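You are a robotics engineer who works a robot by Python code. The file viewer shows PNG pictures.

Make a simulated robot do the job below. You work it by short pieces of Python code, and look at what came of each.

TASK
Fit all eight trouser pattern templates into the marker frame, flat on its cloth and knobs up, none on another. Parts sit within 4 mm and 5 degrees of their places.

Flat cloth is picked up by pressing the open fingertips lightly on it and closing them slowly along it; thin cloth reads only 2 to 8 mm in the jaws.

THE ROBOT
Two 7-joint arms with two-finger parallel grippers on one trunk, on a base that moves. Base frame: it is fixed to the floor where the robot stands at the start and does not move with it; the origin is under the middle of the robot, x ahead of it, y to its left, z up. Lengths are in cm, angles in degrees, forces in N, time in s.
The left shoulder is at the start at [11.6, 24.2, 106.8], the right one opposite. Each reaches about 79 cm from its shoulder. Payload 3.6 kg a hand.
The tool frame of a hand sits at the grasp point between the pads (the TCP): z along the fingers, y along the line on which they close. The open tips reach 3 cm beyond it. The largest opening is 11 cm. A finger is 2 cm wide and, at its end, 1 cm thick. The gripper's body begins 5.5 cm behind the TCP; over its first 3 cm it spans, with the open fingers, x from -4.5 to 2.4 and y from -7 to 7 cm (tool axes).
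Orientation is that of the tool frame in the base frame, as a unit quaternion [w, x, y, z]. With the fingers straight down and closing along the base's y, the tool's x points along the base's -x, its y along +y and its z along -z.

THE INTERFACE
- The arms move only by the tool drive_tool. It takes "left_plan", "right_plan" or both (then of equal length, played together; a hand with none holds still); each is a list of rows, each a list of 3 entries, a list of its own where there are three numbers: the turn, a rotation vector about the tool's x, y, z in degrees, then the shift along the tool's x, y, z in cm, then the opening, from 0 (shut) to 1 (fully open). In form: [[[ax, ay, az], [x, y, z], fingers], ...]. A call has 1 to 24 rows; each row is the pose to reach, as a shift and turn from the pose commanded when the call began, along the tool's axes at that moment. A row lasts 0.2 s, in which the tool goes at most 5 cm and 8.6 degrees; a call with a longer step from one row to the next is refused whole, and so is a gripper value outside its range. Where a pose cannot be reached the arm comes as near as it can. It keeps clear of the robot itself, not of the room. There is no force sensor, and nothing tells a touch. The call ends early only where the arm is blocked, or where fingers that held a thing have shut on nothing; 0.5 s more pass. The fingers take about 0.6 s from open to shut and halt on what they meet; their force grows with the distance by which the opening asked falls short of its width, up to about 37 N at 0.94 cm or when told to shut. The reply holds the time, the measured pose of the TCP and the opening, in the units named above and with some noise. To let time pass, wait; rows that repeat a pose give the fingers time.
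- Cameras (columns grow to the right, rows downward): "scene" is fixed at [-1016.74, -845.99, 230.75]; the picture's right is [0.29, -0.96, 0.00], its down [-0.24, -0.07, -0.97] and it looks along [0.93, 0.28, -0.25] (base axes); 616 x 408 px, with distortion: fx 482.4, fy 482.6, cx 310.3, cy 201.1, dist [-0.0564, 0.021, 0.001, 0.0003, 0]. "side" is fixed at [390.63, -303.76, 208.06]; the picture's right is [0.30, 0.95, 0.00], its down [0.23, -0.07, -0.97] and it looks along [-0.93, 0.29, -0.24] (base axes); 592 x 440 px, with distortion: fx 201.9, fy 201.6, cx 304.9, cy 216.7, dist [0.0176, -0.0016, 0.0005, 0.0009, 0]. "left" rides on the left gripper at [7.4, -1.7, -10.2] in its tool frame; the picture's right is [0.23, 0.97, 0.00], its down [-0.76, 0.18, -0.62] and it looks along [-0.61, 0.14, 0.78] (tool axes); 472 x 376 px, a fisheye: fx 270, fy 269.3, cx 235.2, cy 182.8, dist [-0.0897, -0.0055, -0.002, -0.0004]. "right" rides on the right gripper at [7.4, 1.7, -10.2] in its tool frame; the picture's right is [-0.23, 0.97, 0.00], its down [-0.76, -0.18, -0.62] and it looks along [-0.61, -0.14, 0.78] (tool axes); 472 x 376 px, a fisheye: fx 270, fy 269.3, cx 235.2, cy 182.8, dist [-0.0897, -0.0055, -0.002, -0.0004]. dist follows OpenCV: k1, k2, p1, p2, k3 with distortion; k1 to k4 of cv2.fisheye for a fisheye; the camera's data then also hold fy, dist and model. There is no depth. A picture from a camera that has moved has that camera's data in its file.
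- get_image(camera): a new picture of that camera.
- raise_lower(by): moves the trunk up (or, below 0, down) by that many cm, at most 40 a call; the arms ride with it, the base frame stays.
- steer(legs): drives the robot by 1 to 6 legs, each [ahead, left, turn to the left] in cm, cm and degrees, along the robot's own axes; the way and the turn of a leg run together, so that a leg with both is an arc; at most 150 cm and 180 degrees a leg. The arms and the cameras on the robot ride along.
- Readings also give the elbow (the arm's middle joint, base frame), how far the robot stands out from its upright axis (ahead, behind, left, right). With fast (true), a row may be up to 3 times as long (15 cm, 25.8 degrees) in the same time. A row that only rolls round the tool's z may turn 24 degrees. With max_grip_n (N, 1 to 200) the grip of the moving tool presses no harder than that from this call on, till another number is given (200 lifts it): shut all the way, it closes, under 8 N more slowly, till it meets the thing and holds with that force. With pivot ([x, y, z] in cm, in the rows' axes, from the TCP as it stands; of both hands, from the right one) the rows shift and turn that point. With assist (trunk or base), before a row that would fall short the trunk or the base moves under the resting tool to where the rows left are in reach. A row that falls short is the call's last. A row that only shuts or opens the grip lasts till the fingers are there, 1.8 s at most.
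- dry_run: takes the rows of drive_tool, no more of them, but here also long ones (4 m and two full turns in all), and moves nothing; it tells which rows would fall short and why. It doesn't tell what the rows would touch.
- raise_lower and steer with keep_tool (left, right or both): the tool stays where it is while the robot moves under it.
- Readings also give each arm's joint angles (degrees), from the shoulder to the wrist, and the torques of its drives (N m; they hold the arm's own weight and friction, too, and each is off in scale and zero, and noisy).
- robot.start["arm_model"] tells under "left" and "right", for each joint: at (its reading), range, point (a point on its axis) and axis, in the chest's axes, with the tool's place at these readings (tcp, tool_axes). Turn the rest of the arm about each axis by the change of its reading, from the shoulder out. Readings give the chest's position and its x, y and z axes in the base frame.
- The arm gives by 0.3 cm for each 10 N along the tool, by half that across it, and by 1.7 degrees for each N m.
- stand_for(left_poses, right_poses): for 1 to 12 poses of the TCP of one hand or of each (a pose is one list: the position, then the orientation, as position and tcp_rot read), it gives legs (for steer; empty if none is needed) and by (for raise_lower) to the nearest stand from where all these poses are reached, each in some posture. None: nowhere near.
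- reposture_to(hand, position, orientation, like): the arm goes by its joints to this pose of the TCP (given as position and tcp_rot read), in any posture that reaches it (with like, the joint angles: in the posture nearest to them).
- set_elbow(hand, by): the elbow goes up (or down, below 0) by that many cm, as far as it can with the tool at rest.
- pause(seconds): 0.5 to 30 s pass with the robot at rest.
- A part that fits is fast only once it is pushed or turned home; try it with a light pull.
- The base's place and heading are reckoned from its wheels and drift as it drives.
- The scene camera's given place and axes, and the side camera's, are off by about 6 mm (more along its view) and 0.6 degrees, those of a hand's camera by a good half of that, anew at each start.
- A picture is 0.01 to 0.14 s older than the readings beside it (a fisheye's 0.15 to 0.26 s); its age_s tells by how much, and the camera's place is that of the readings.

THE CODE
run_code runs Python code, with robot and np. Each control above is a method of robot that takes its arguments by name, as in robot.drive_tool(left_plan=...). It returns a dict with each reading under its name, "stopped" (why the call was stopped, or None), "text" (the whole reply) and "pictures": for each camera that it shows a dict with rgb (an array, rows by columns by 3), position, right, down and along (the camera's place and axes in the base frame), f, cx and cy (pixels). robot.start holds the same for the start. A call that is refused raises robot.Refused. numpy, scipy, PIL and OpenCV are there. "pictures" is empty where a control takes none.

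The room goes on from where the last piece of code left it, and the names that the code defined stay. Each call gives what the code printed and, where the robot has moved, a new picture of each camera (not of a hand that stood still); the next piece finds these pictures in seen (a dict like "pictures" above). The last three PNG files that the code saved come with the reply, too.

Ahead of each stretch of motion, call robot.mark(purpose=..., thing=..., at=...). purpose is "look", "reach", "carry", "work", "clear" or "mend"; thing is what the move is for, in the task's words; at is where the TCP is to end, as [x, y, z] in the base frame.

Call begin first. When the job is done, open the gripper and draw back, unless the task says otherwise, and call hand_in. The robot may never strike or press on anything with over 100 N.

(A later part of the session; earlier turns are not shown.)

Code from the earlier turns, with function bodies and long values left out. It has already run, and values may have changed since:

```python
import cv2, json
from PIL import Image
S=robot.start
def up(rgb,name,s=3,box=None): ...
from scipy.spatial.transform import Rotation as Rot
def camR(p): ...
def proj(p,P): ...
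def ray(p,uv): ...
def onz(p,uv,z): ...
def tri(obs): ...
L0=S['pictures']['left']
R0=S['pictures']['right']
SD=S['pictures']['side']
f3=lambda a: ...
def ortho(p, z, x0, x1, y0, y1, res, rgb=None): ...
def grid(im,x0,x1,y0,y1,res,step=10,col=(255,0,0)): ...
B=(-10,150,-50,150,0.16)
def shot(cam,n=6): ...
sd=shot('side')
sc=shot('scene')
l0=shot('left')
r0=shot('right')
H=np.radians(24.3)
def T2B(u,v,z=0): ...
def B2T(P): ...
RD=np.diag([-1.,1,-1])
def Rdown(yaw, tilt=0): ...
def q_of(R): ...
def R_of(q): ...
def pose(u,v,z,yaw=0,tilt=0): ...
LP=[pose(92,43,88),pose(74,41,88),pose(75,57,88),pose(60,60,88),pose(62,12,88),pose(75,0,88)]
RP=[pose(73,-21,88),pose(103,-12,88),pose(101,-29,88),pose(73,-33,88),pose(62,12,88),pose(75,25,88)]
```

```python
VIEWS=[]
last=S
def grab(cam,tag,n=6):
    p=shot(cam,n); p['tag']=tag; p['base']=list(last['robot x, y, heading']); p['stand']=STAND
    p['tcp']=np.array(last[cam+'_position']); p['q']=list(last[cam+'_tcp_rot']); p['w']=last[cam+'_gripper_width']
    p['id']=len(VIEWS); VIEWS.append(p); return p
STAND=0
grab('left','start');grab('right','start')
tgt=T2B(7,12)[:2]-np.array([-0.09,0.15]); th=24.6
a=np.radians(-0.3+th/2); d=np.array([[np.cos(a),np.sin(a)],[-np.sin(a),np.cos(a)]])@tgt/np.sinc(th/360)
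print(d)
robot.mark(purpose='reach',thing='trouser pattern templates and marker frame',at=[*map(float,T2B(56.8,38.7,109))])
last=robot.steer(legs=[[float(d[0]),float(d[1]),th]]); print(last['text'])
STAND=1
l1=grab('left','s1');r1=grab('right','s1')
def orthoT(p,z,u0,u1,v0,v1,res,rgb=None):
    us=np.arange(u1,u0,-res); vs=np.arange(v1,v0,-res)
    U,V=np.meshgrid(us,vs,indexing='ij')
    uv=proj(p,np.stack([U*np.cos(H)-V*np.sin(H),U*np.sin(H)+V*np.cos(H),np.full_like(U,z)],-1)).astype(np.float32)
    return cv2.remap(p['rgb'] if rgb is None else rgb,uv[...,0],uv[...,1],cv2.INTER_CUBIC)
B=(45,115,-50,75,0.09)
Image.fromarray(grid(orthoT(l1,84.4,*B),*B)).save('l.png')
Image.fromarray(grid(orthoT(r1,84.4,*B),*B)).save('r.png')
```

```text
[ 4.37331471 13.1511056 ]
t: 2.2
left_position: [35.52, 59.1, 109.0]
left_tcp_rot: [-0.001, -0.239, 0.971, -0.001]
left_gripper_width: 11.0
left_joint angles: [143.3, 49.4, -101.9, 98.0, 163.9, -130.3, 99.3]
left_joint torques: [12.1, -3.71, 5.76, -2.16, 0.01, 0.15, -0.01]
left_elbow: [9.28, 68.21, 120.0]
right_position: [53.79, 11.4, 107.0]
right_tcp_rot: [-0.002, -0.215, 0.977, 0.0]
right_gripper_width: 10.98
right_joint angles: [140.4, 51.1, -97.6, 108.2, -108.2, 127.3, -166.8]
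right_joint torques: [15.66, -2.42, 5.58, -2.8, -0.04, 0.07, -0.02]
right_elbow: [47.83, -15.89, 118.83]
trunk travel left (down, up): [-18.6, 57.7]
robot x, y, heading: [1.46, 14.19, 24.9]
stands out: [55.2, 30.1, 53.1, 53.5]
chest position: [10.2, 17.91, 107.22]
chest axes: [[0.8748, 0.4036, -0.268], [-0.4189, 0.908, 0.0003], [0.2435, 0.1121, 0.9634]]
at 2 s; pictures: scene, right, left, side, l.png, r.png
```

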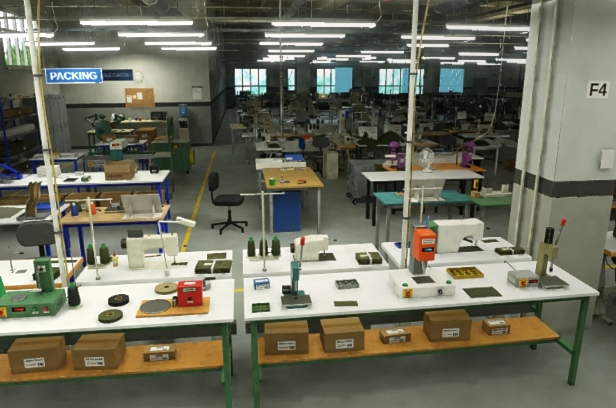

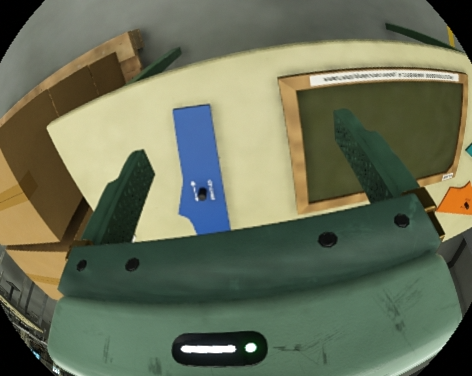

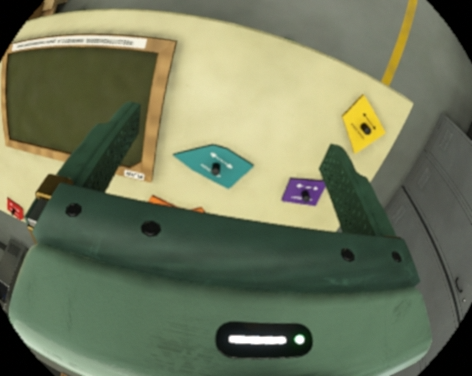

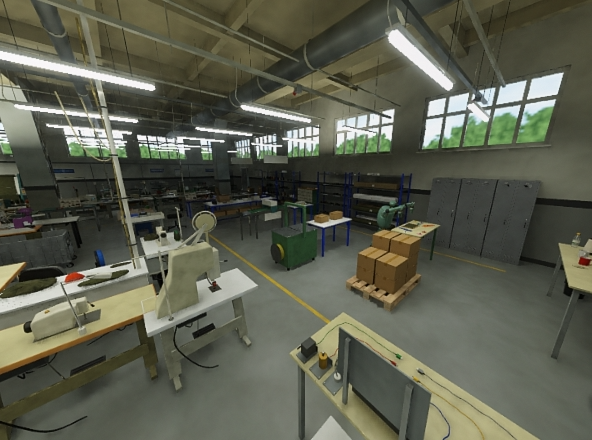

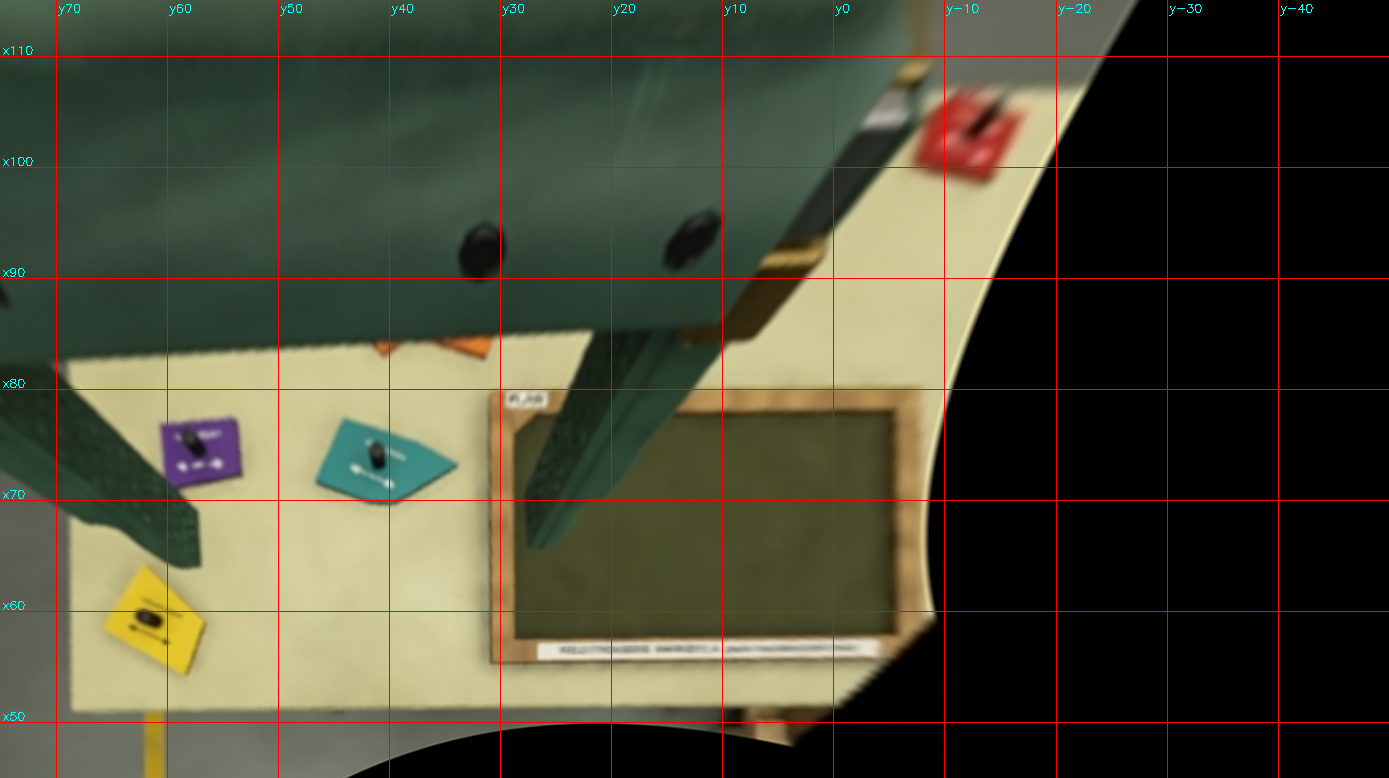

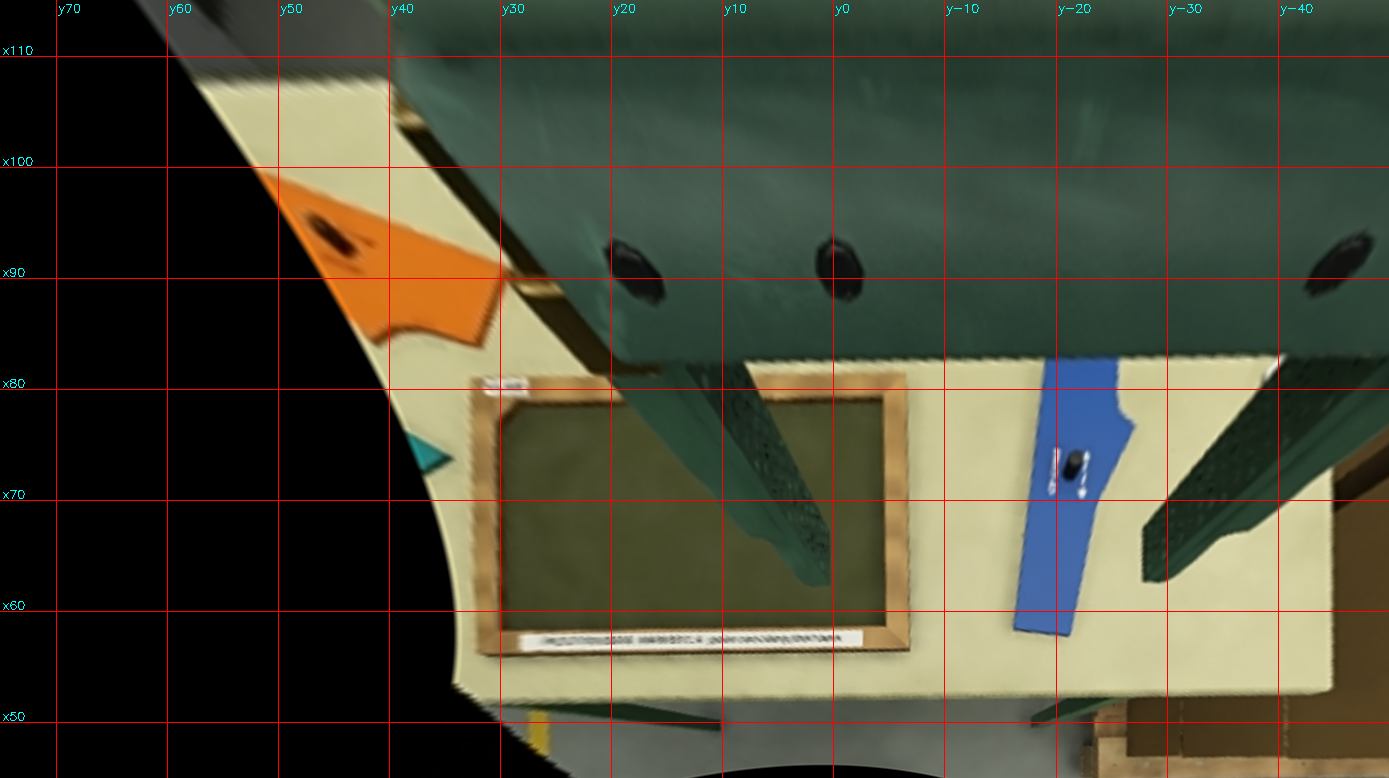

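```python
sd=shot('side')
us=np.arange(-40,120,0.15); zs=np.arange(145,0,-0.15)
U,Z=np.meshgrid(us,zs); V=np.full_like(U,12.3)
uv=proj(sd,np.stack([U*np.cos(H)-V*np.sin(H),U*np.sin(H)+V*np.cos(H),Z],-1)).astype(np.float32)
im=cv2.remap(sd['rgb'],uv[...,0],uv[...,1],cv2.INTER_CUBIC)
im=(255*(im/255.)**0.7).astype(np.uint8)
for u in range(-40,120,10):
    c=int((u+40)/.15); cv2.line(im,(c,0),(c,2000),(255,0,0),1); cv2.putText(im,str(u),(c+2,12),0,0.4,(0,255,255),1)
for z in range(0,145,10):
    r=int((145-z)/.15); cv2.line(im,(0,r),(2000,r),(255,0,0),1); cv2.putText(im,str(z),(2,r-2),0,0.4,(0,255,255),1)
Image.fromarray(im).save('s.png')
print(B2T(np.array([1.46,14.19,0])))
```

```text
[ 7.17003753 12.33200153  0.        ]
at 2 s; pictures: s.png
```

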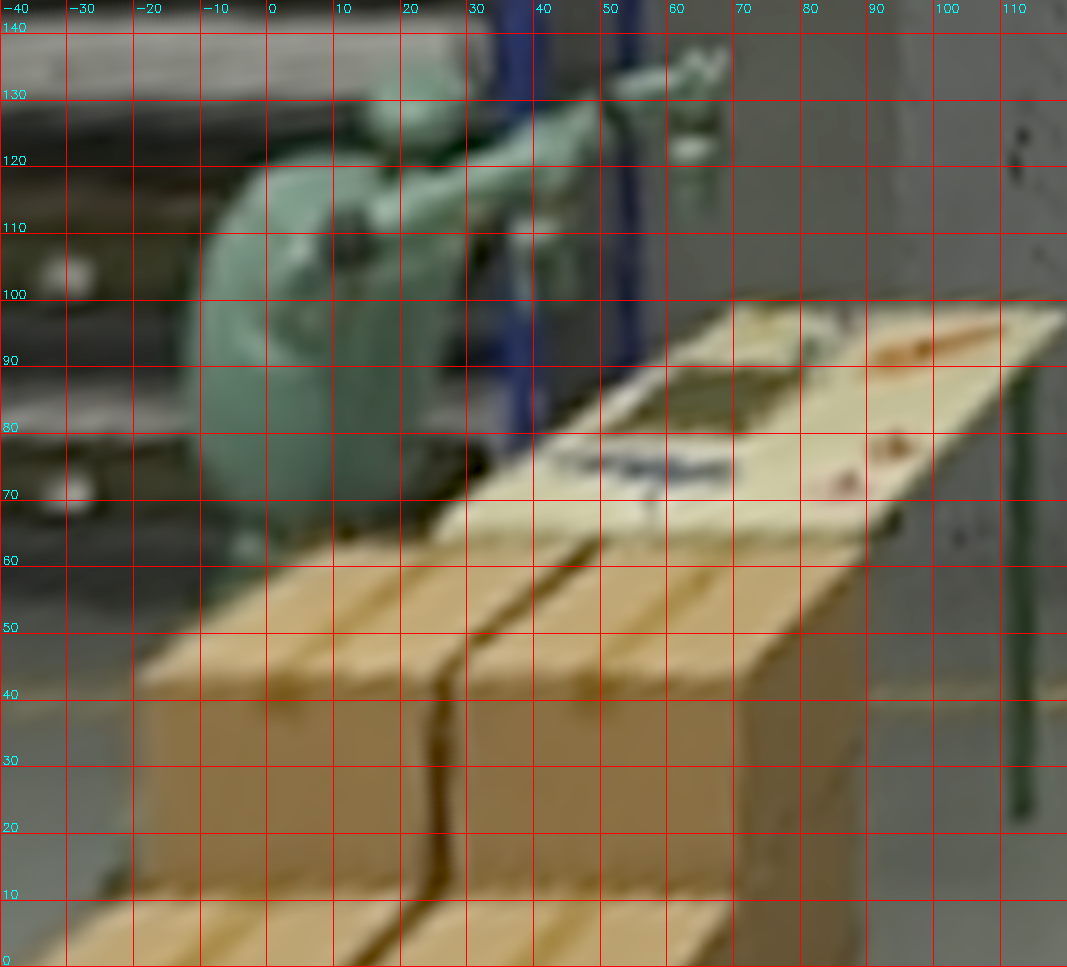

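```python
from scipy.optimize import least_squares
AM=S['arm_model']
def fk(hand,q,full=False):
    m=AM[hand]; R=np.eye(3); t=np.zeros(3); pts=[]
    for i in range(7):
        a=np.array(m['axis'][i]); a=a/np.linalg.norm(a); p=np.array(m['point'][i])
        pts.append(R@p+t)
        Ri=Rot.from_rotvec(a*np.radians(q[i]-m['at'][i])).as_matrix()
        t=R@(p-Ri@p)+t; R=R@Ri
    P=R@np.array(m['tcp'])+t; Rt=R@np.array(m['tool_axes']).T
    return (P,Rt,pts) if full else (P,Rt)
def chest(r): return np.array(r['chest position']),np.array(r['chest axes']).T
def ik(hand,P,R,q0,cp,cR):
    Pc=cR.T@(P-cp); Rc=cR.T@R; lo,hi=np.array(AM[hand]['range']).T
    def f(q):
        p,r=fk(hand,q); return np.r_[p-Pc,30*Rot.from_matrix(r@Rc.T).as_rotvec(),0.002*(q-q0)]
    s=least_squares(f,np.clip(q0,lo+.1,hi-.1),bounds=(lo,hi)); return s.x,np.linalg.norm(s.fun[:6])
cp,cR=chest(last)
for h in ('left','right'):
    p,r=fk(h,last[h+'_joint angles']); print(cp+cR@p,last[h+'_position'])
for du in (14,18,22):
    print('du',du)
    c=cp+T2B(du,0)
    for h,pts in (('left',[(92,43,0),(74,41,0),(59,61,0),(61,0,0),(75,-1,0),(61,25,0)]),('right',[(73,-21,0),(103,-12,0),(103,-12,25),(103,-12,35),(101,-29,0),(101,-29,25),(101,-29,35),(80,-35,0),(61,25,0),(75,25,0),(61,0,0)])):
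        for u,v,t in pts:
            q,e=ik(h,T2B(u,v,88),Rdown(24.3,t),np.array(last[h+'_joint angles']),c,cR); print(h,u,v,t,np.round(q),round(e,1))
```

```text
[ 35.33530655  58.94096212 109.02500997] [35.52, 59.1, 109.0]
[ 53.7545767   11.35978124 107.05927781] [53.79, 11.4, 107.0]
du 14
left 92 43 0 [ 109.   16. -108.   22.  141. -105.   37.] 0.0
left 74 41 0 [ 114.   54. -101.  103.  126. -102.   79.] 0.0
left 59 61 0 [ 137.   99. -118.  117.  127. -117.   58.] 0.0
left 61 0 0 [ 118.  -10. -101.   91.  130.  -92.  125.] 0.0
left 75 -1 0 [ 114.  -18. -105.   51.  138.  -98.   96.] 0.0
left 61 25 0 [115.  38. -99. 130. 124. -99. 121.] 0.0
right 73 -21 0 [ 119.   62. -106.  105. -117.  101. -169.] 0.0
right 103 -12 0 [ 115.   15. -123.   42.  -90.   78. -172.] 11.3
right 103 -12 25 [ 112.   15. -121.   36.  -90.   61. -172.] 3.2
right 103 -12 35 [ 110.   14. -119.   33.  -91.   53. -172.] 0.3
right 101 -29 0 [ 120.   31. -132.   53.  -90.   70. -172.] 13.7
right 101 -29 25 [ 117.   34. -127.   51.  -90.   52. -172.] 6.0
right 101 -29 35 [ 115.   36. -124.   50.  -90.   43. -172.] 3.3
right 80 -35 0 [ 142.   55. -147.   89.  -96.   73. -172.] 6.5
right 61 25 0 [ 107.   -9.  -91.   90. -123.  108. -115.] 0.0
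right 75 25 0 [ 110.  -15.  -96.   54. -115.  104. -144.] 0.0
right 61 0 0 [ 109.   38.  -93.  130. -122.  106. -122.] 0.0
du 18
left 92 43 0 [ 111.   32. -102.   54.  131. -103.   53.] 0.0
left 74 41 0 [ 116.   60. -103.  113.  125. -102.   84.] 0.0
left 59 61 0 [ 143.  108. -119.  124.  130. -128.   63.] 0.0
left 61 0 0 [ 119.  -11. -100.   98.  129.  -91.  132.] 0.0
left 75 -1 0 [ 116.  -14. -103.   65.  135.  -96.  105.] 0.0
left 61 25 0 [115.  38. -99. 138. 123. -99. 128.] 0.0
right 73 -21 0 [ 120.   68. -107.  115. -118.  102. -165.] 0.0
right 103 -12 0 [ 117.   18. -124.   48.  -90.   80. -172.] 8.5
right 103 -12 25 [ 115.   18. -122.   44.  -91.   63. -172.] 0.4
right 103 -12 35 [ 104.   28.  -95.   57. -126.   65. -161.] 0.0
right 101 -29 0 [ 123.   34. -133.   59.  -90.   71. -172.] 11.5
right 101 -29 25 [ 121.   39. -130.   59.  -90.   53. -172.] 3.8
right 101 -29 35 [ 119.   42. -127.   59.  -90.   44. -172.] 1.1
right 80 -35 0 [ 145.   61. -147.   95. -101.   78. -172.] 5.4
right 61 25 0 [ 105.  -10.  -89.   97. -126.  110. -108.] 0.0
right 75 25 0 [ 109.  -12.  -94.   67. -118.  105. -134.] 0.0
right 61 0 0 [ 107.   38.  -91.  138. -124.  108. -115.] 0.0
du 22
left 92 43 0 [ 112.   41. -100.   72.  129. -103.   62.] 0.0
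left 74 41 0 [ 118.   65. -104.  123.  125. -102.   89.] 0.0
left 59 61 0 [ 146.  117. -116.  129.  137. -140.   69.] 0.0
left 61 0 0 [121. -13. -99. 103. 128. -89. 139.] 0.0
left 75 -1 0 [ 117.  -12. -102.   76.  133.  -94.  113.] 0.0
left 61 25 0 [ 117.   37. -100.  144.  123.  -97.  135.] 0.5
right 73 -21 0 [ 122.   73. -109.  124. -120.  103. -162.] 0.0
right 103 -12 0 [ 119.   21. -124.   54.  -90.   82. -172.] 5.9
right 103 -12 25 [ 107.   30.  -96.   63. -122.   77. -165.] 0.0
right 103 -12 35 [ 105.   36.  -95.   74. -133.   69. -152.] 0.0
right 101 -29 0 [ 126.   38. -135.   66.  -90.   72. -172.] 9.4
right 101 -29 25 [ 125.   44. -132.   67.  -90.   53. -172.] 1.9
right 101 -29 35 [ 108.   53. -100.   71. -115.   58. -172.] 0.0
right 80 -35 0 [ 149.   68. -147.  102. -107.   83. -172.] 4.8
right 61 25 0 [ 104.  -12.  -88.  102. -128.  113. -102.] 0.0
right 75 25 0 [ 108.  -10.  -93.   78. -120.  106. -126.] 0.0
right 61 0 0 [ 112.   36.  -95.  144. -120.  103. -104.] 0.5
at 2 s; pictures: none, as the robot has not moved
```

```python
robot.mark(purpose='reach',thing='trouser pattern templates and marker frame',at=[*map(float,T2B(73.7,39.2,109))])
last=robot.steer(legs=[[17,0,0]]); print(last['text'])
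STAND=2
l2=grab('left','s2');r2=grab('right','s2')
Image.fromarray(grid(orthoT(l2,84.4,*B),*B)).save('l.png')
Image.fromarray(grid(orthoT(r2,84.4,*B),*B)).save('r.png')
```

```text
t: 5.0
left_position: [50.98, 66.27, 109.12]
left_tcp_rot: [-0.001, -0.24, 0.971, -0.001]
left_gripper_width: 11.0
left_joint angles: [143.3, 49.4, -101.9, 98.0, 163.9, -130.3, 99.3]
left_joint torques: [11.83, -3.47, 5.9, -2.28, 0.04, 0.13, 0.03]
left_elbow: [24.43, 75.31, 120.08]
right_position: [69.34, 18.84, 107.06]
right_tcp_rot: [-0.002, -0.216, 0.977, 0.0]
right_gripper_width: 10.98
right_joint angles: [140.4, 51.1, -97.6, 108.2, -108.2, 127.3, -166.8]
right_joint torques: [15.58, -2.52, 5.51, -2.81, -0.04, 0.1, -0.02]
right_elbow: [63.58, -8.49, 118.97]
trunk travel left (down, up): [-18.6, 57.7]
robot x, y, heading: [17.22, 21.27, 25.2]
stands out: [55.2, 30.9, 53.1, 53.4]
chest position: [25.85, 25.14, 107.34]
chest axes: [[0.8739, 0.4052, -0.2686], [-0.4207, 0.9072, 0.0], [0.2436, 0.113, 0.9633]]
at 5 s; pictures: scene, right, left, side, l.png, r.png
```

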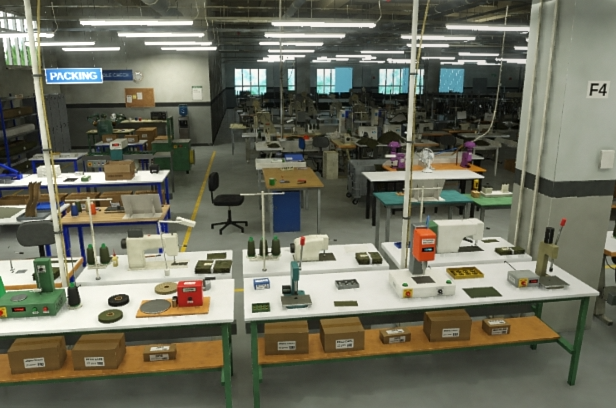

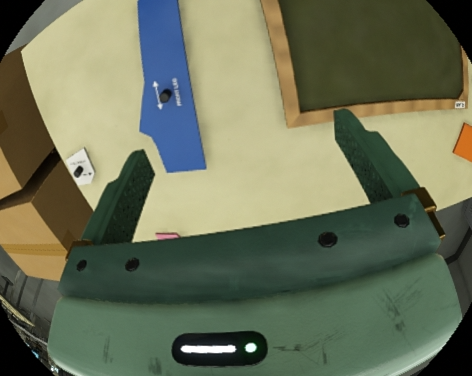

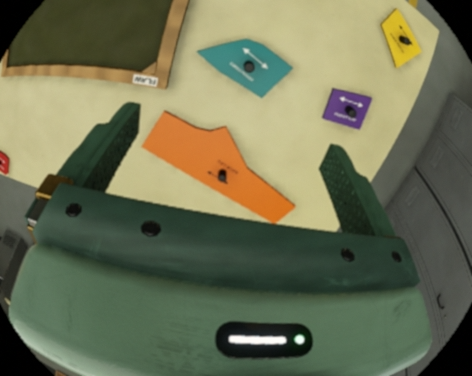

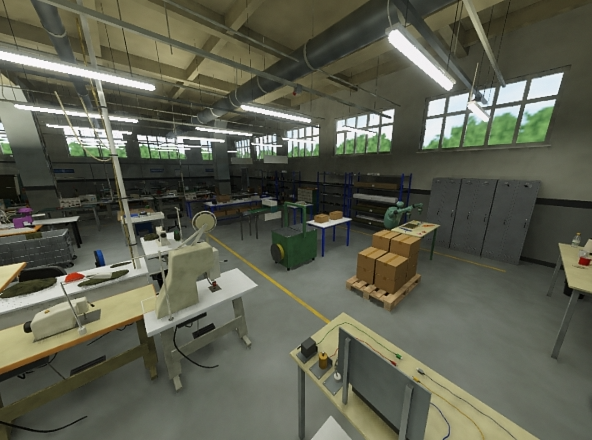

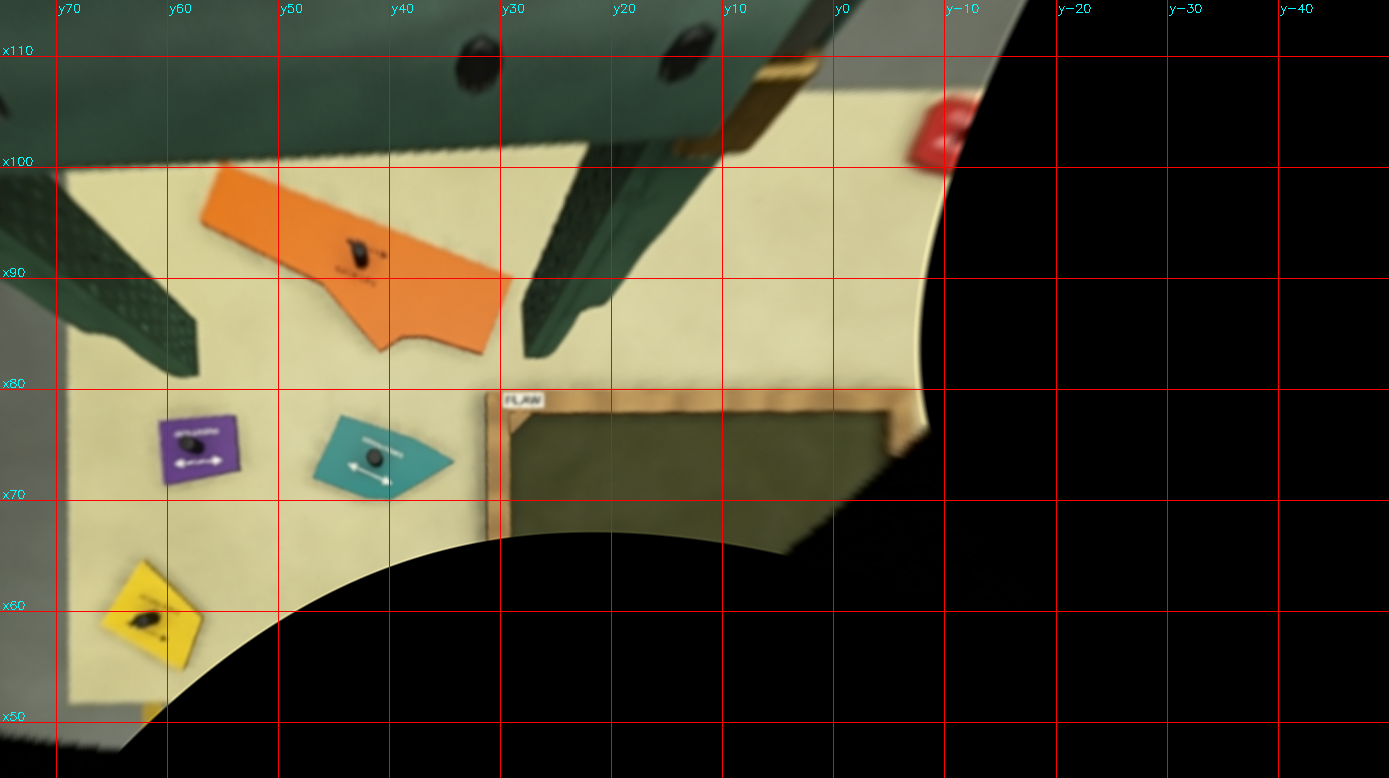

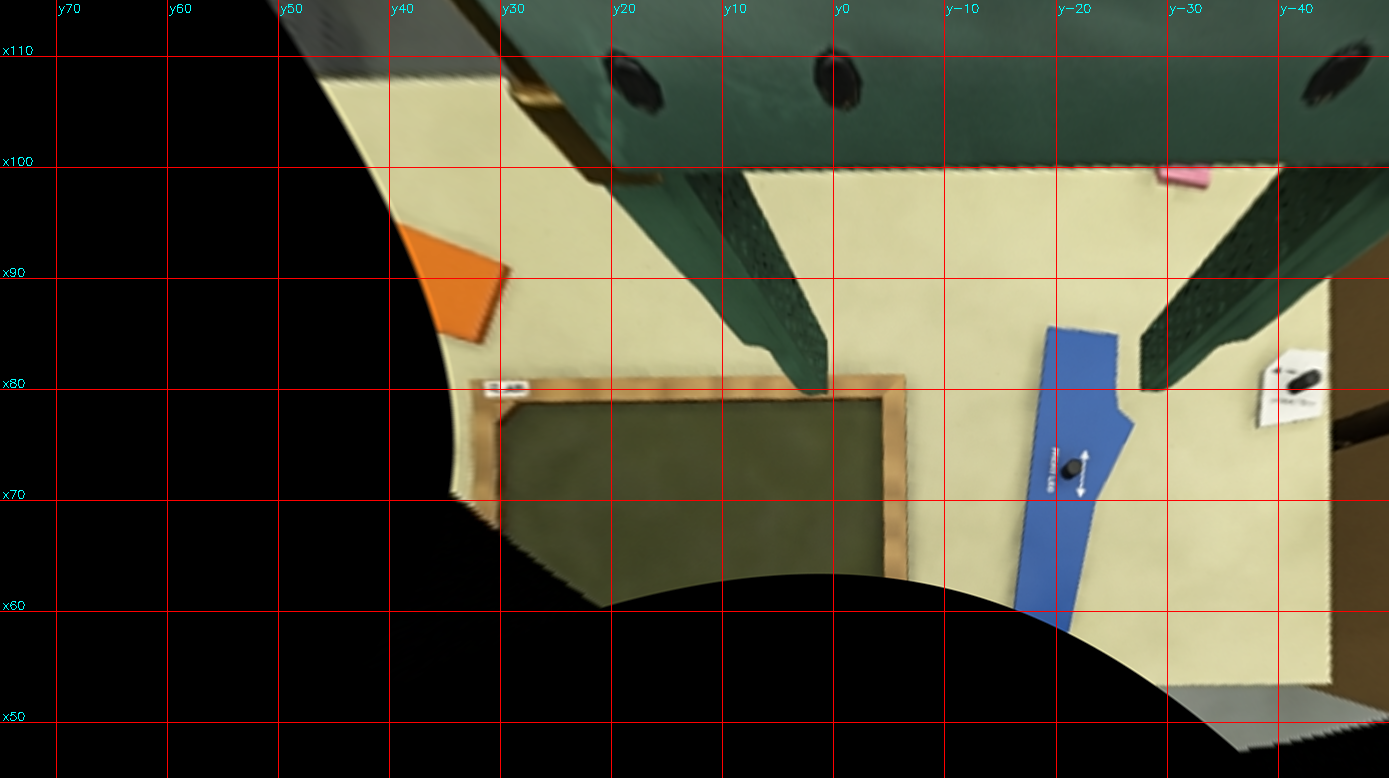

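```python
np.set_printoptions(precision=3,suppress=True,linewidth=160)
for p in VIEWS:
    R=R_of(p['q']); print(p['cam'],p['tag'],B2T(p['position']),B2T(p['tcp']),R.T@(p['position']-p['tcp']),(camR(p)@R).ravel())
for p in VIEWS: print(p['cam'],p['right'][2],p['down'][2],p['along'][2])
print(robot.get_image(camera='left').keys())
import os; print(os.listdir('.'))
```

```text
left start [ 48.815   4.885 119.37 ] [ 56.348   3.853 109.03 ] [  7.385  -1.787 -10.344] [ 0.228  0.974  0.    -0.762  0.179 -0.622 -0.606  0.142  0.783]
right start [ 26.494 -36.628 117.43 ] [ 32.497 -41.072 107.11 ] [  7.321   1.58  -10.305] [-0.227  0.974 -0.001 -0.762 -0.178 -0.623 -0.607 -0.14   0.782]
left s1 [ 49.195  37.026 119.34 ] [ 56.694  39.247 109.   ] [  7.64   -1.794 -10.319] [ 0.227  0.974 -0.    -0.76   0.177 -0.625 -0.609  0.142  0.781]
right s1 [ 46.403  -9.958 117.43 ] [ 53.716 -11.745 107.   ] [  7.336   1.863 -10.4  ] [-0.227  0.974  0.001 -0.76  -0.176 -0.626 -0.61  -0.143  0.78 ]
left s2 [ 66.515  37.281 119.19 ] [ 73.734  39.42  109.12 ] [  7.36   -1.713 -10.05 ] [ 0.224  0.975 -0.002 -0.762  0.174 -0.624 -0.607  0.142  0.782]
right s2 [ 63.662  -9.741 117.47 ] [ 70.95  -11.364 107.06 ] [  7.31    1.712 -10.38 ] [-0.229  0.973  0.002 -0.76  -0.178 -0.625 -0.608 -0.145  0.781]
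left 0.0017 0.6223 -0.7828
right 0.0007 0.6216 -0.7833
left -0.0006 0.6230000000000001 -0.7822
right -0.0014 0.6230000000000001 -0.7823000000000001
left 0.0014999999999999998 0.6216 -0.7833
right -0.0024 0.6217 -0.7833
dict_keys(['stopped', 'text', 'taken', 'pictures'])
['now.json', '.link', 'r.png', '.new', '.mark', 'c.png', 's.png', '.shown', 'l.png', 'printed.txt', 'pics']
at 5 s; pictures: none, as the robot has not moved
```

```python
from scipy.spatial.transform import Slerp
CAMP={'left':np.array([7.4,-1.7,-10.25]),'right':np.array([7.4,1.7,-10.25])}
def orth(M): U,_,Vt=np.linalg.svd(M); return U@Vt
CAMR={'left':orth(np.array([[.227,.974,0],[-.761,.177,-.624],[-.608,.142,.781]])),'right':orth(np.array([[-.227,.974,0],[-.761,-.177,-.624],[-.608,-.142,.781]]))}
def meas(h,r=None):
    r=r or last; return np.array(r[h+'_position'],float),R_of(r[h+'_tcp_rot'])
CMD={h:[*meas(h),1.0] for h in ('left','right')}
NAV={'left':1,'right':1}
def vcam(h,P,R):
    p=dict(l2 if h=='left' else r2); p['position']=P+R@CAMP[h]; M=CAMR[h]@R.T; p['right'],p['down'],p['along']=M; return p
def yawtilt(R):
    # yaw (table frame), tilt fwd, roll
    M=R@RD.T; y,p,r=Rot.from_matrix(M).as_euler('ZYX',degrees=True); return np.array([y-24.3,-p,r])
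def path(h,wps,vmax=4.0,wmax=7.5,smooth=2,nmin=2,g=None):
    # wps: list of (P,R,opening); returns list of absolute (P,R,g) rows, eased, corners rounded
    P0,R0,g0=CMD[h]; pts=[(P0,R0,g0)]+list(wps)
    c=[0]
    for a,b in zip(pts[:-1],pts[1:]):
        c.append(c[-1]+max(np.linalg.norm(b[0]-a[0])/vmax,np.degrees(Rot.from_matrix(a[1].T@b[1]).magnitude())/wmax,1e-3))
    c=np.array(c); n=max(nmin,int(np.ceil(c[-1]+1.0)))
    w=np.ones(n); 
    if n>2: w[0]=w[-1]=0.5
    s=np.cumsum(w)/w.sum()*c[-1]; s[-1]=c[-1]
    sl=Slerp(c,Rot.from_matrix([p[1] for p in pts])); PP=np.array([p[0] for p in pts]); GG=[p[2] for p in pts]
    return [(np.array([np.interp(x,c,PP[:,k]) for k in range(3)]),sl(x).as_matrix(),float(np.interp(x,c,GG))) for x in s]
def rows_of(h,ab):
    P0,R0,_=CMD[h]
    return [[[float(x) for x in Rot.from_matrix(R0.T@R).as_rotvec(degrees=True)],[float(x) for x in R0.T@(P-P0)],float(np.clip(g,0,1))] for P,R,g in ab]
def status(h):
    P,R=meas(h); print(h,'t',last['t'],'meas',B2T(P),yawtilt(R),'cmd',B2T(CMD[h][0]),yawtilt(CMD[h][1]),'w',last[h+'_gripper_width'],'\n   q',last[h+'_joint angles'],'tq',last[h+'_joint torques'],'chest',last['chest position'],'stopped',last['stopped'])
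def play(plans,dry=False,**kw):
    global last
    n=max(len(v) for v in plans.values())
    plans={h:v+[v[-1]]*(n-len(v)) for h,v in plans.items()}
    if dry:
        idx=sorted(set(np.round(np.linspace(0,n-1,min(n,24))).astype(int)))
        r=robot.dry_run(**{h+'_plan':rows_of(h,[v[i] for i in idx]) for h,v in plans.items()}); print(n,'rows:',r['text']); return r
    k=int(np.ceil(n/24)); m=int(np.ceil(n/k))
    for i in range(0,n,m):
        r=robot.drive_tool(**{h+'_plan':rows_of(h,v[i:i+m]) for h,v in plans.items()},**kw); last=r
        bad=False
        for h,v in plans.items():
            CMD[h]=list(v[i:i+m][-1]); P,R=meas(h)
            if np.linalg.norm(P-CMD[h][0])>0.7 or np.degrees(Rot.from_matrix(R.T@CMD[h][1]).magnitude())>1.5: bad=True
        if r['stopped'] or bad:
            print('!!',r['text'])
            for h in plans: status(h)
            raise RuntimeError('move deviated')
    for h in plans: status(h)
    return r
def W(u,v,z,yaw=0,tilt=0,g=0.35): return (T2B(u,v,z),Rdown(yaw+24.3,tilt),g)
def simq(h,ab):
    cp,cR=chest(last); q=np.array(last[h+'_joint angles'],float); worst=0
    for P,R,g in ab:
        q,e=ik(h,P,R,q,cp,cR); worst=max(worst,e)
    print('sim',np.round(q),round(worst,2))
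w=W(93,-21,101,5,15)
c=vcam('right',w[0],w[1]); print(B2T(c['position']))
for nm,pt in dict(red=(103,-12),red2=(107,-15),red3=(101,-7),pink=(102,-30),pink2=(106,-28),white=(80,-41),white2=(77,-44),blue=(85,-22),fr=(79,-5)).items(): print(nm,proj(c,T2B(*pt,84.4)))
for y in(-2.9,2.9): print(proj(c,w[0]+w[1]@np.array([0,y,3])))
ab=path('right',[w]); simq('right',ab); play({'right':ab},dry=True);
```

```text
[ 83.088 -20.161 108.985]
red [312.98 107.53]
red2 [288.908 133.673]
red3 [351.782  92.735]
pink [162.753 121.576]
pink2 [186.996 141.786]
white [31.171 12.144]
white2 [14.593 10.58 ]
blue [200.649 -27.332]
fr [367.406 -60.198]
[187.401 151.688]
[286.042 132.048]
sim [ 143.   39. -133.   78.  -90.   75. -172.] 4.5
8 rows: right hand would fall short: row 4, 5, 6, 7, 8 (row 4: joint 7 at its end (1 is at the shoulder); short by 2.5 cm and 1.0 degrees; another posture of the arm reaches the last pose; with assist the robot looks for a place from which the rows are in reach)
at 5 s; pictures: scene, side
```

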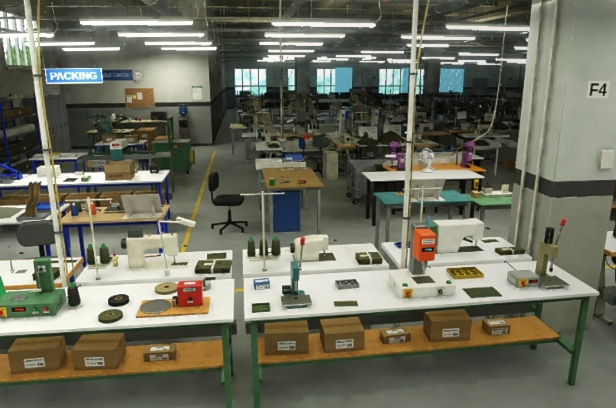

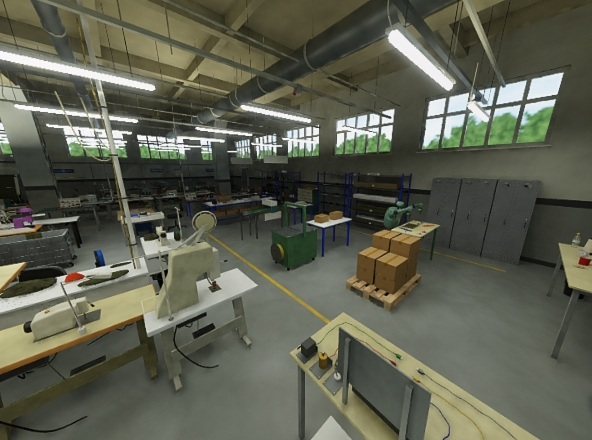

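```python
for w in [W(90,-24,100,-20,8),W(88,-25,100,-25,5),W(90,-25,99,-20,0)]:
    c=vcam('right',w[0],w[1]); print(B2T(c['position']))
    print({nm:np.round(proj(c,T2B(*pt,84.4))).tolist() for nm,pt in dict(red=(103,-12),red2=(107,-15),red3=(101,-7),pink=(102,-30),pink2=(106,-28),white=(80,-41),white2=(77,-44),white3=(76,-38),blue=(85,-22),fr=(79,-5)).items()})
    for y in(-5.5,-2.9,2.9,5.5): print(proj(c,w[0]+w[1]@np.array([0,y,3])),end='')
    ab=path('right',[w]); simq('right',ab); play({'right':ab},dry=True);
```

```text
[ 82.355 -19.408 109.12 ]
{'red': [375.0, 106.0], 'red2': [363.0, 138.0], 'red3': [402.0, 80.0], 'pink': [244.0, 162.0], 'pink2': [273.0, 174.0], 'white': [62.0, 91.0], 'white2': [39.0, 92.0], 'white3': [56.0, 55.0], 'blue': [218.0, 12.0], 'fr': [333.0, -79.0]}
[148.796 160.726][187.401 151.688][286.042 132.048][329.335 125.001]sim [ 135.   39. -123.   64. -100.   99. -172.] 0.0
7 rows: every row is in reach
[ 81.228 -19.966 109.566]
{'red': [392.0, 112.0], 'red2': [382.0, 144.0], 'red3': [415.0, 84.0], 'pink': [270.0, 175.0], 'pink2': [299.0, 185.0], 'white': [84.0, 112.0], 'white2': [59.0, 113.0], 'white3': [75.0, 75.0], 'blue': [238.0, 28.0], 'fr': [335.0, -73.0]}
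[148.796 160.726][187.401 151.688][286.042 132.048][329.335 125.001]sim [ 127.   45. -105.   67. -117.  114. -172.] 0.0
7 rows: every row is in reach
[ 83.628 -20.872 109.25 ]
{'red': [388.0, 127.0], 'red2': [376.0, 161.0], 'red3': [414.0, 98.0], 'pink': [255.0, 186.0], 'pink2': [285.0, 200.0], 'white': [71.0, 102.0], 'white2': [47.0, 101.0], 'white3': [67.0, 63.0], 'blue': [233.0, 26.0], 'fr': [342.0, -67.0]}
[148.796 160.726][187.401 151.688][286.042 132.048][329.335 125.001]sim [ 137.   38. -132.   63.  -90.   98. -172.] 2.6
8 rows: right hand would fall short: row 5, 6, 7, 8 (row 5: joint 7 at its end (1 is at the shoulder); short by 1.2 cm and 1.0 degrees; another posture of the arm reaches the last pose; with assist the robot looks for a place from which the rows are in reach)
at 5 s; pictures: scene, side
```

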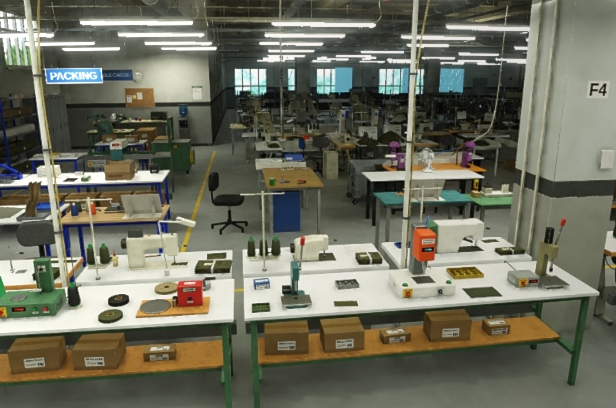

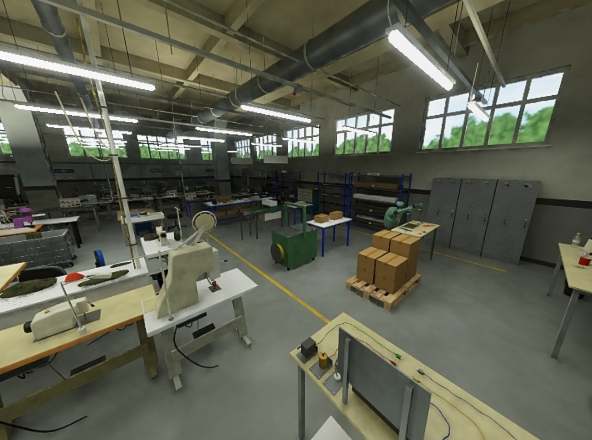

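```python
w=W(92,-24,100,-22,14,0.4)
ab=path('right',[w]); r=play({'right':ab},dry=True)
if 'every row' in r['text']:
    robot.mark(purpose='look',thing='far trouser pattern templates (red, pink, white)',at=[*map(float,w[0])])
    play({'right':ab})
    r3=grab('right','look',10)
    B2=(70,112,-48,0,0.04)
    Image.fromarray(grid(orthoT(r3,84.4,*B2),*B2)).save('r.png')
    up(r3['rgb'],'c.png')
```

```text
8 rows: every row is in reach
right t 7.2 meas [ 91.867 -23.99  100.01 ] [-21.998  14.024   0.063] cmd [ 92. -24. 100.] [-22.  14.   0.] w 4.4 
   q [125.0, 42.1, -102.7, 64.2, -119.8, 104.7, -169.4] tq [22.01, -2.02, 5.39, -1.68, -0.19, -0.2, -0.02] chest [25.77, 25.32, 107.25] stopped None
at 7 s; pictures: scene, right, side, r.png, c.png
```

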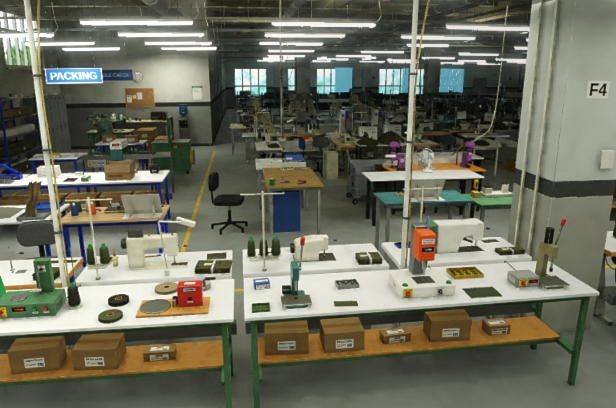

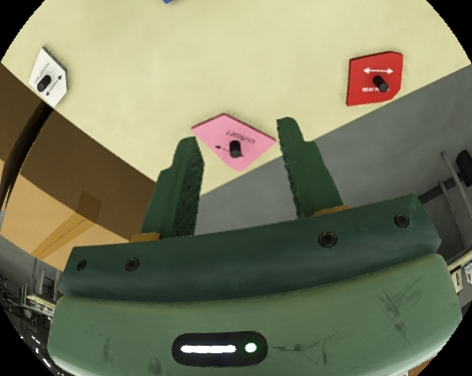

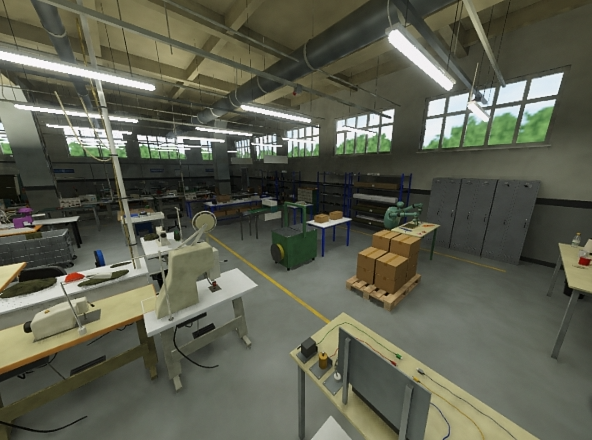

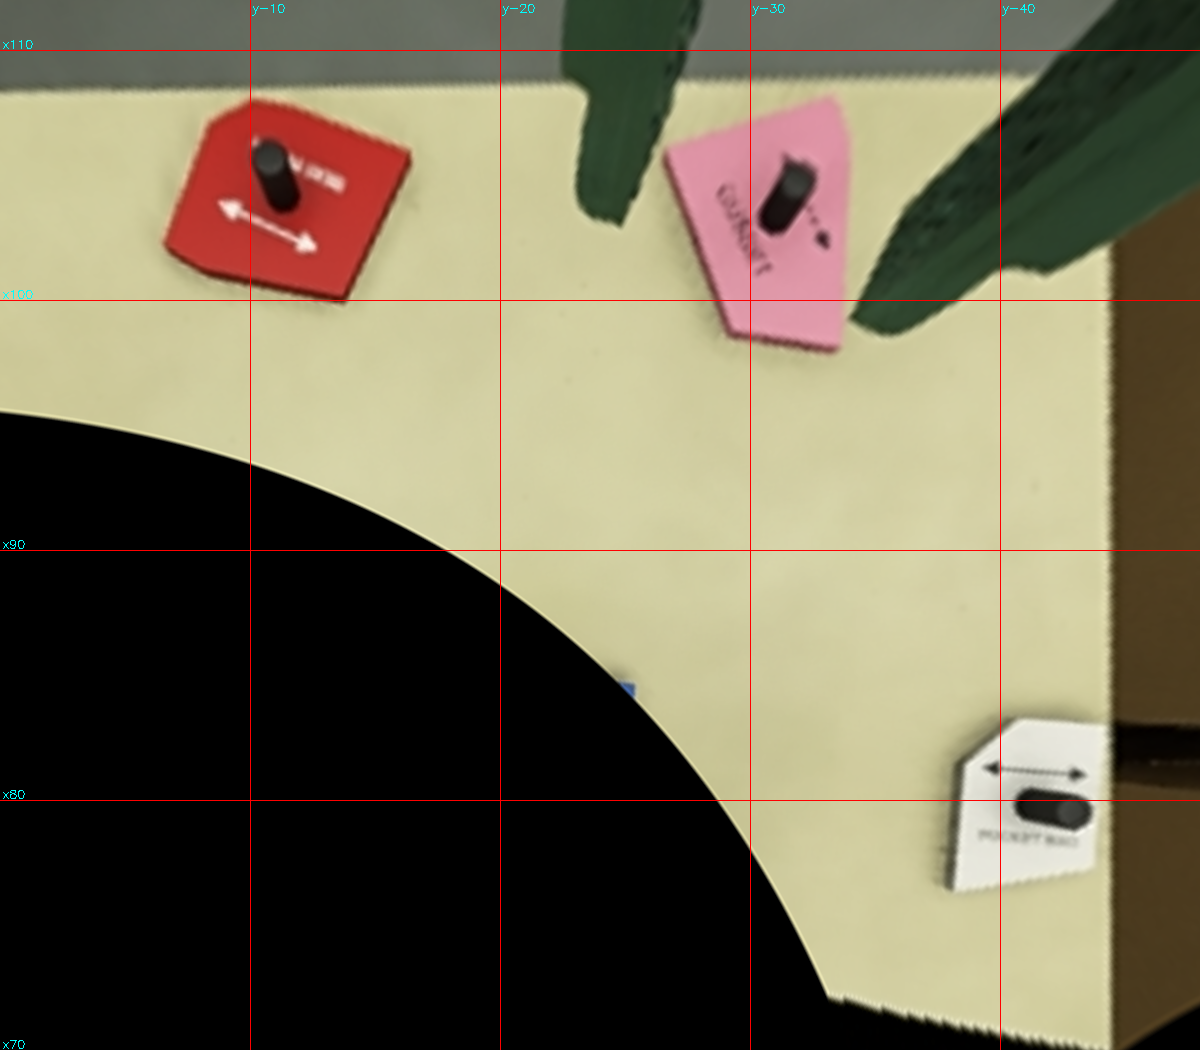

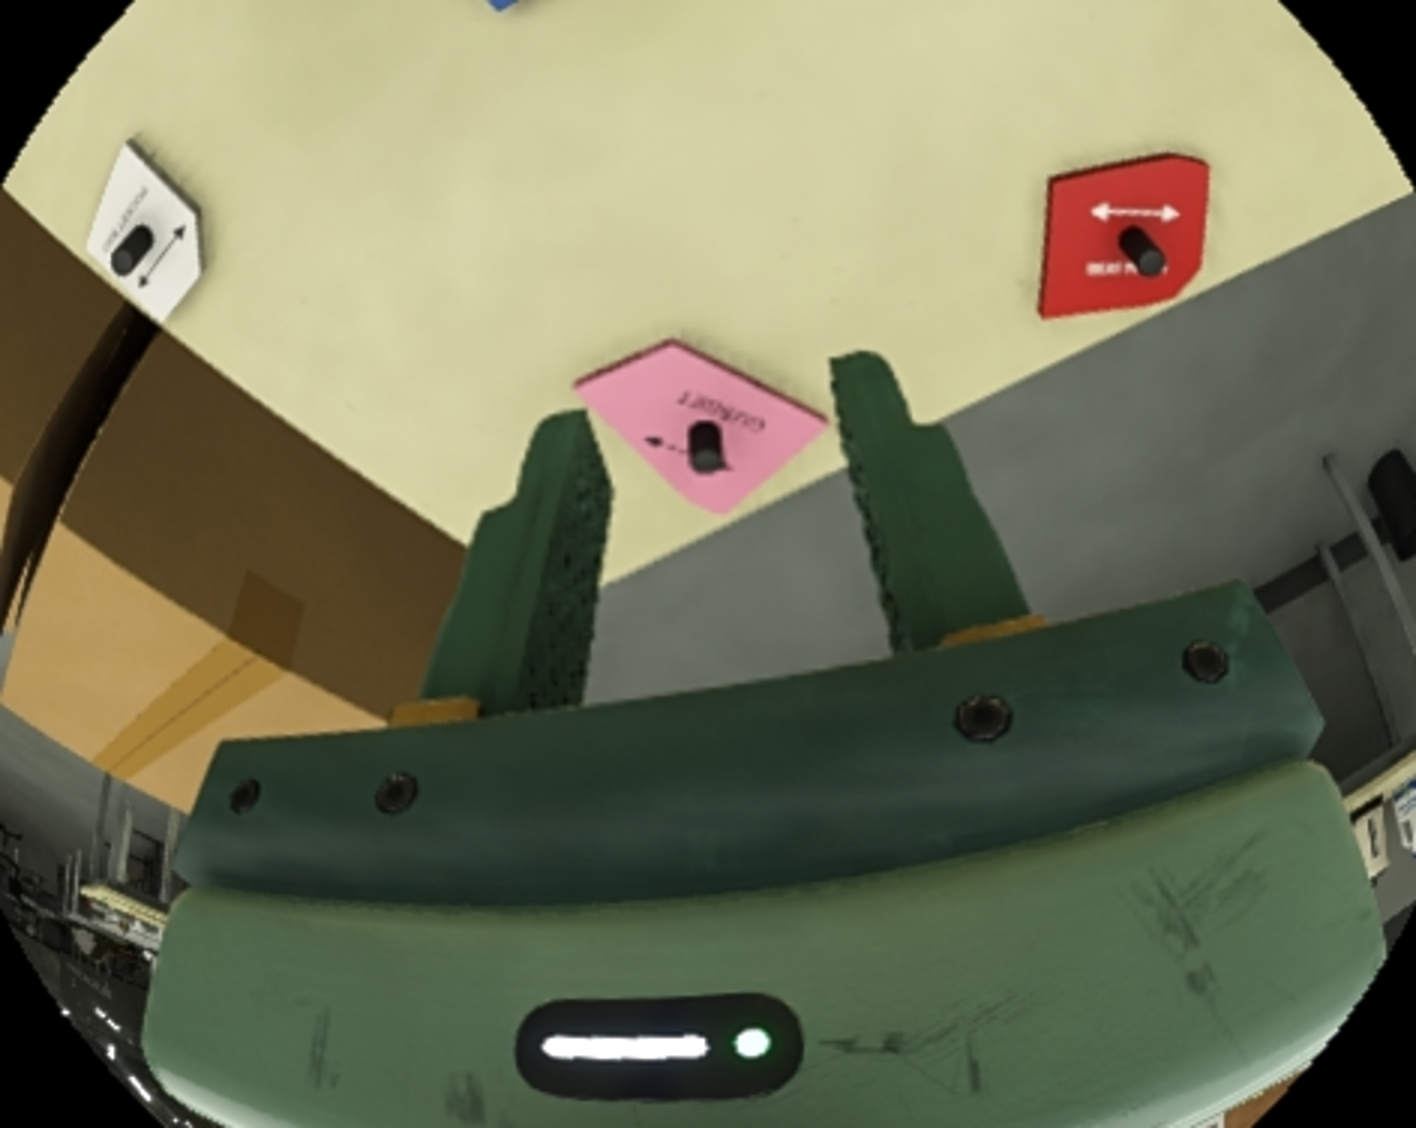

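```python
def g2(p,z,b,step=2):
    im=orthoT(p,z,*b); g=grid(im,*b,step=step); return cv2.addWeighted(im,.65,g,.35,0)
Image.fromarray(g2(l2,84.4,(68,102,26,64,0.03))).save('l.png')
a=g2(l1,84.4,(52,66,54,68,0.02)); b=g2(l2,84.4,(52,66,54,68,0.02))
Image.fromarray(np.hstack([a,b])).save('c.png')
a=g2(r1,84.4,(56,88,-30,-14,0.03)); b=g2(r2,84.4,(56,88,-30,-14,0.03))
Image.fromarray(np.hstack([a,b])).save('r.png')
```

```text
at 7 s; pictures: l.png, c.png, r.png
```

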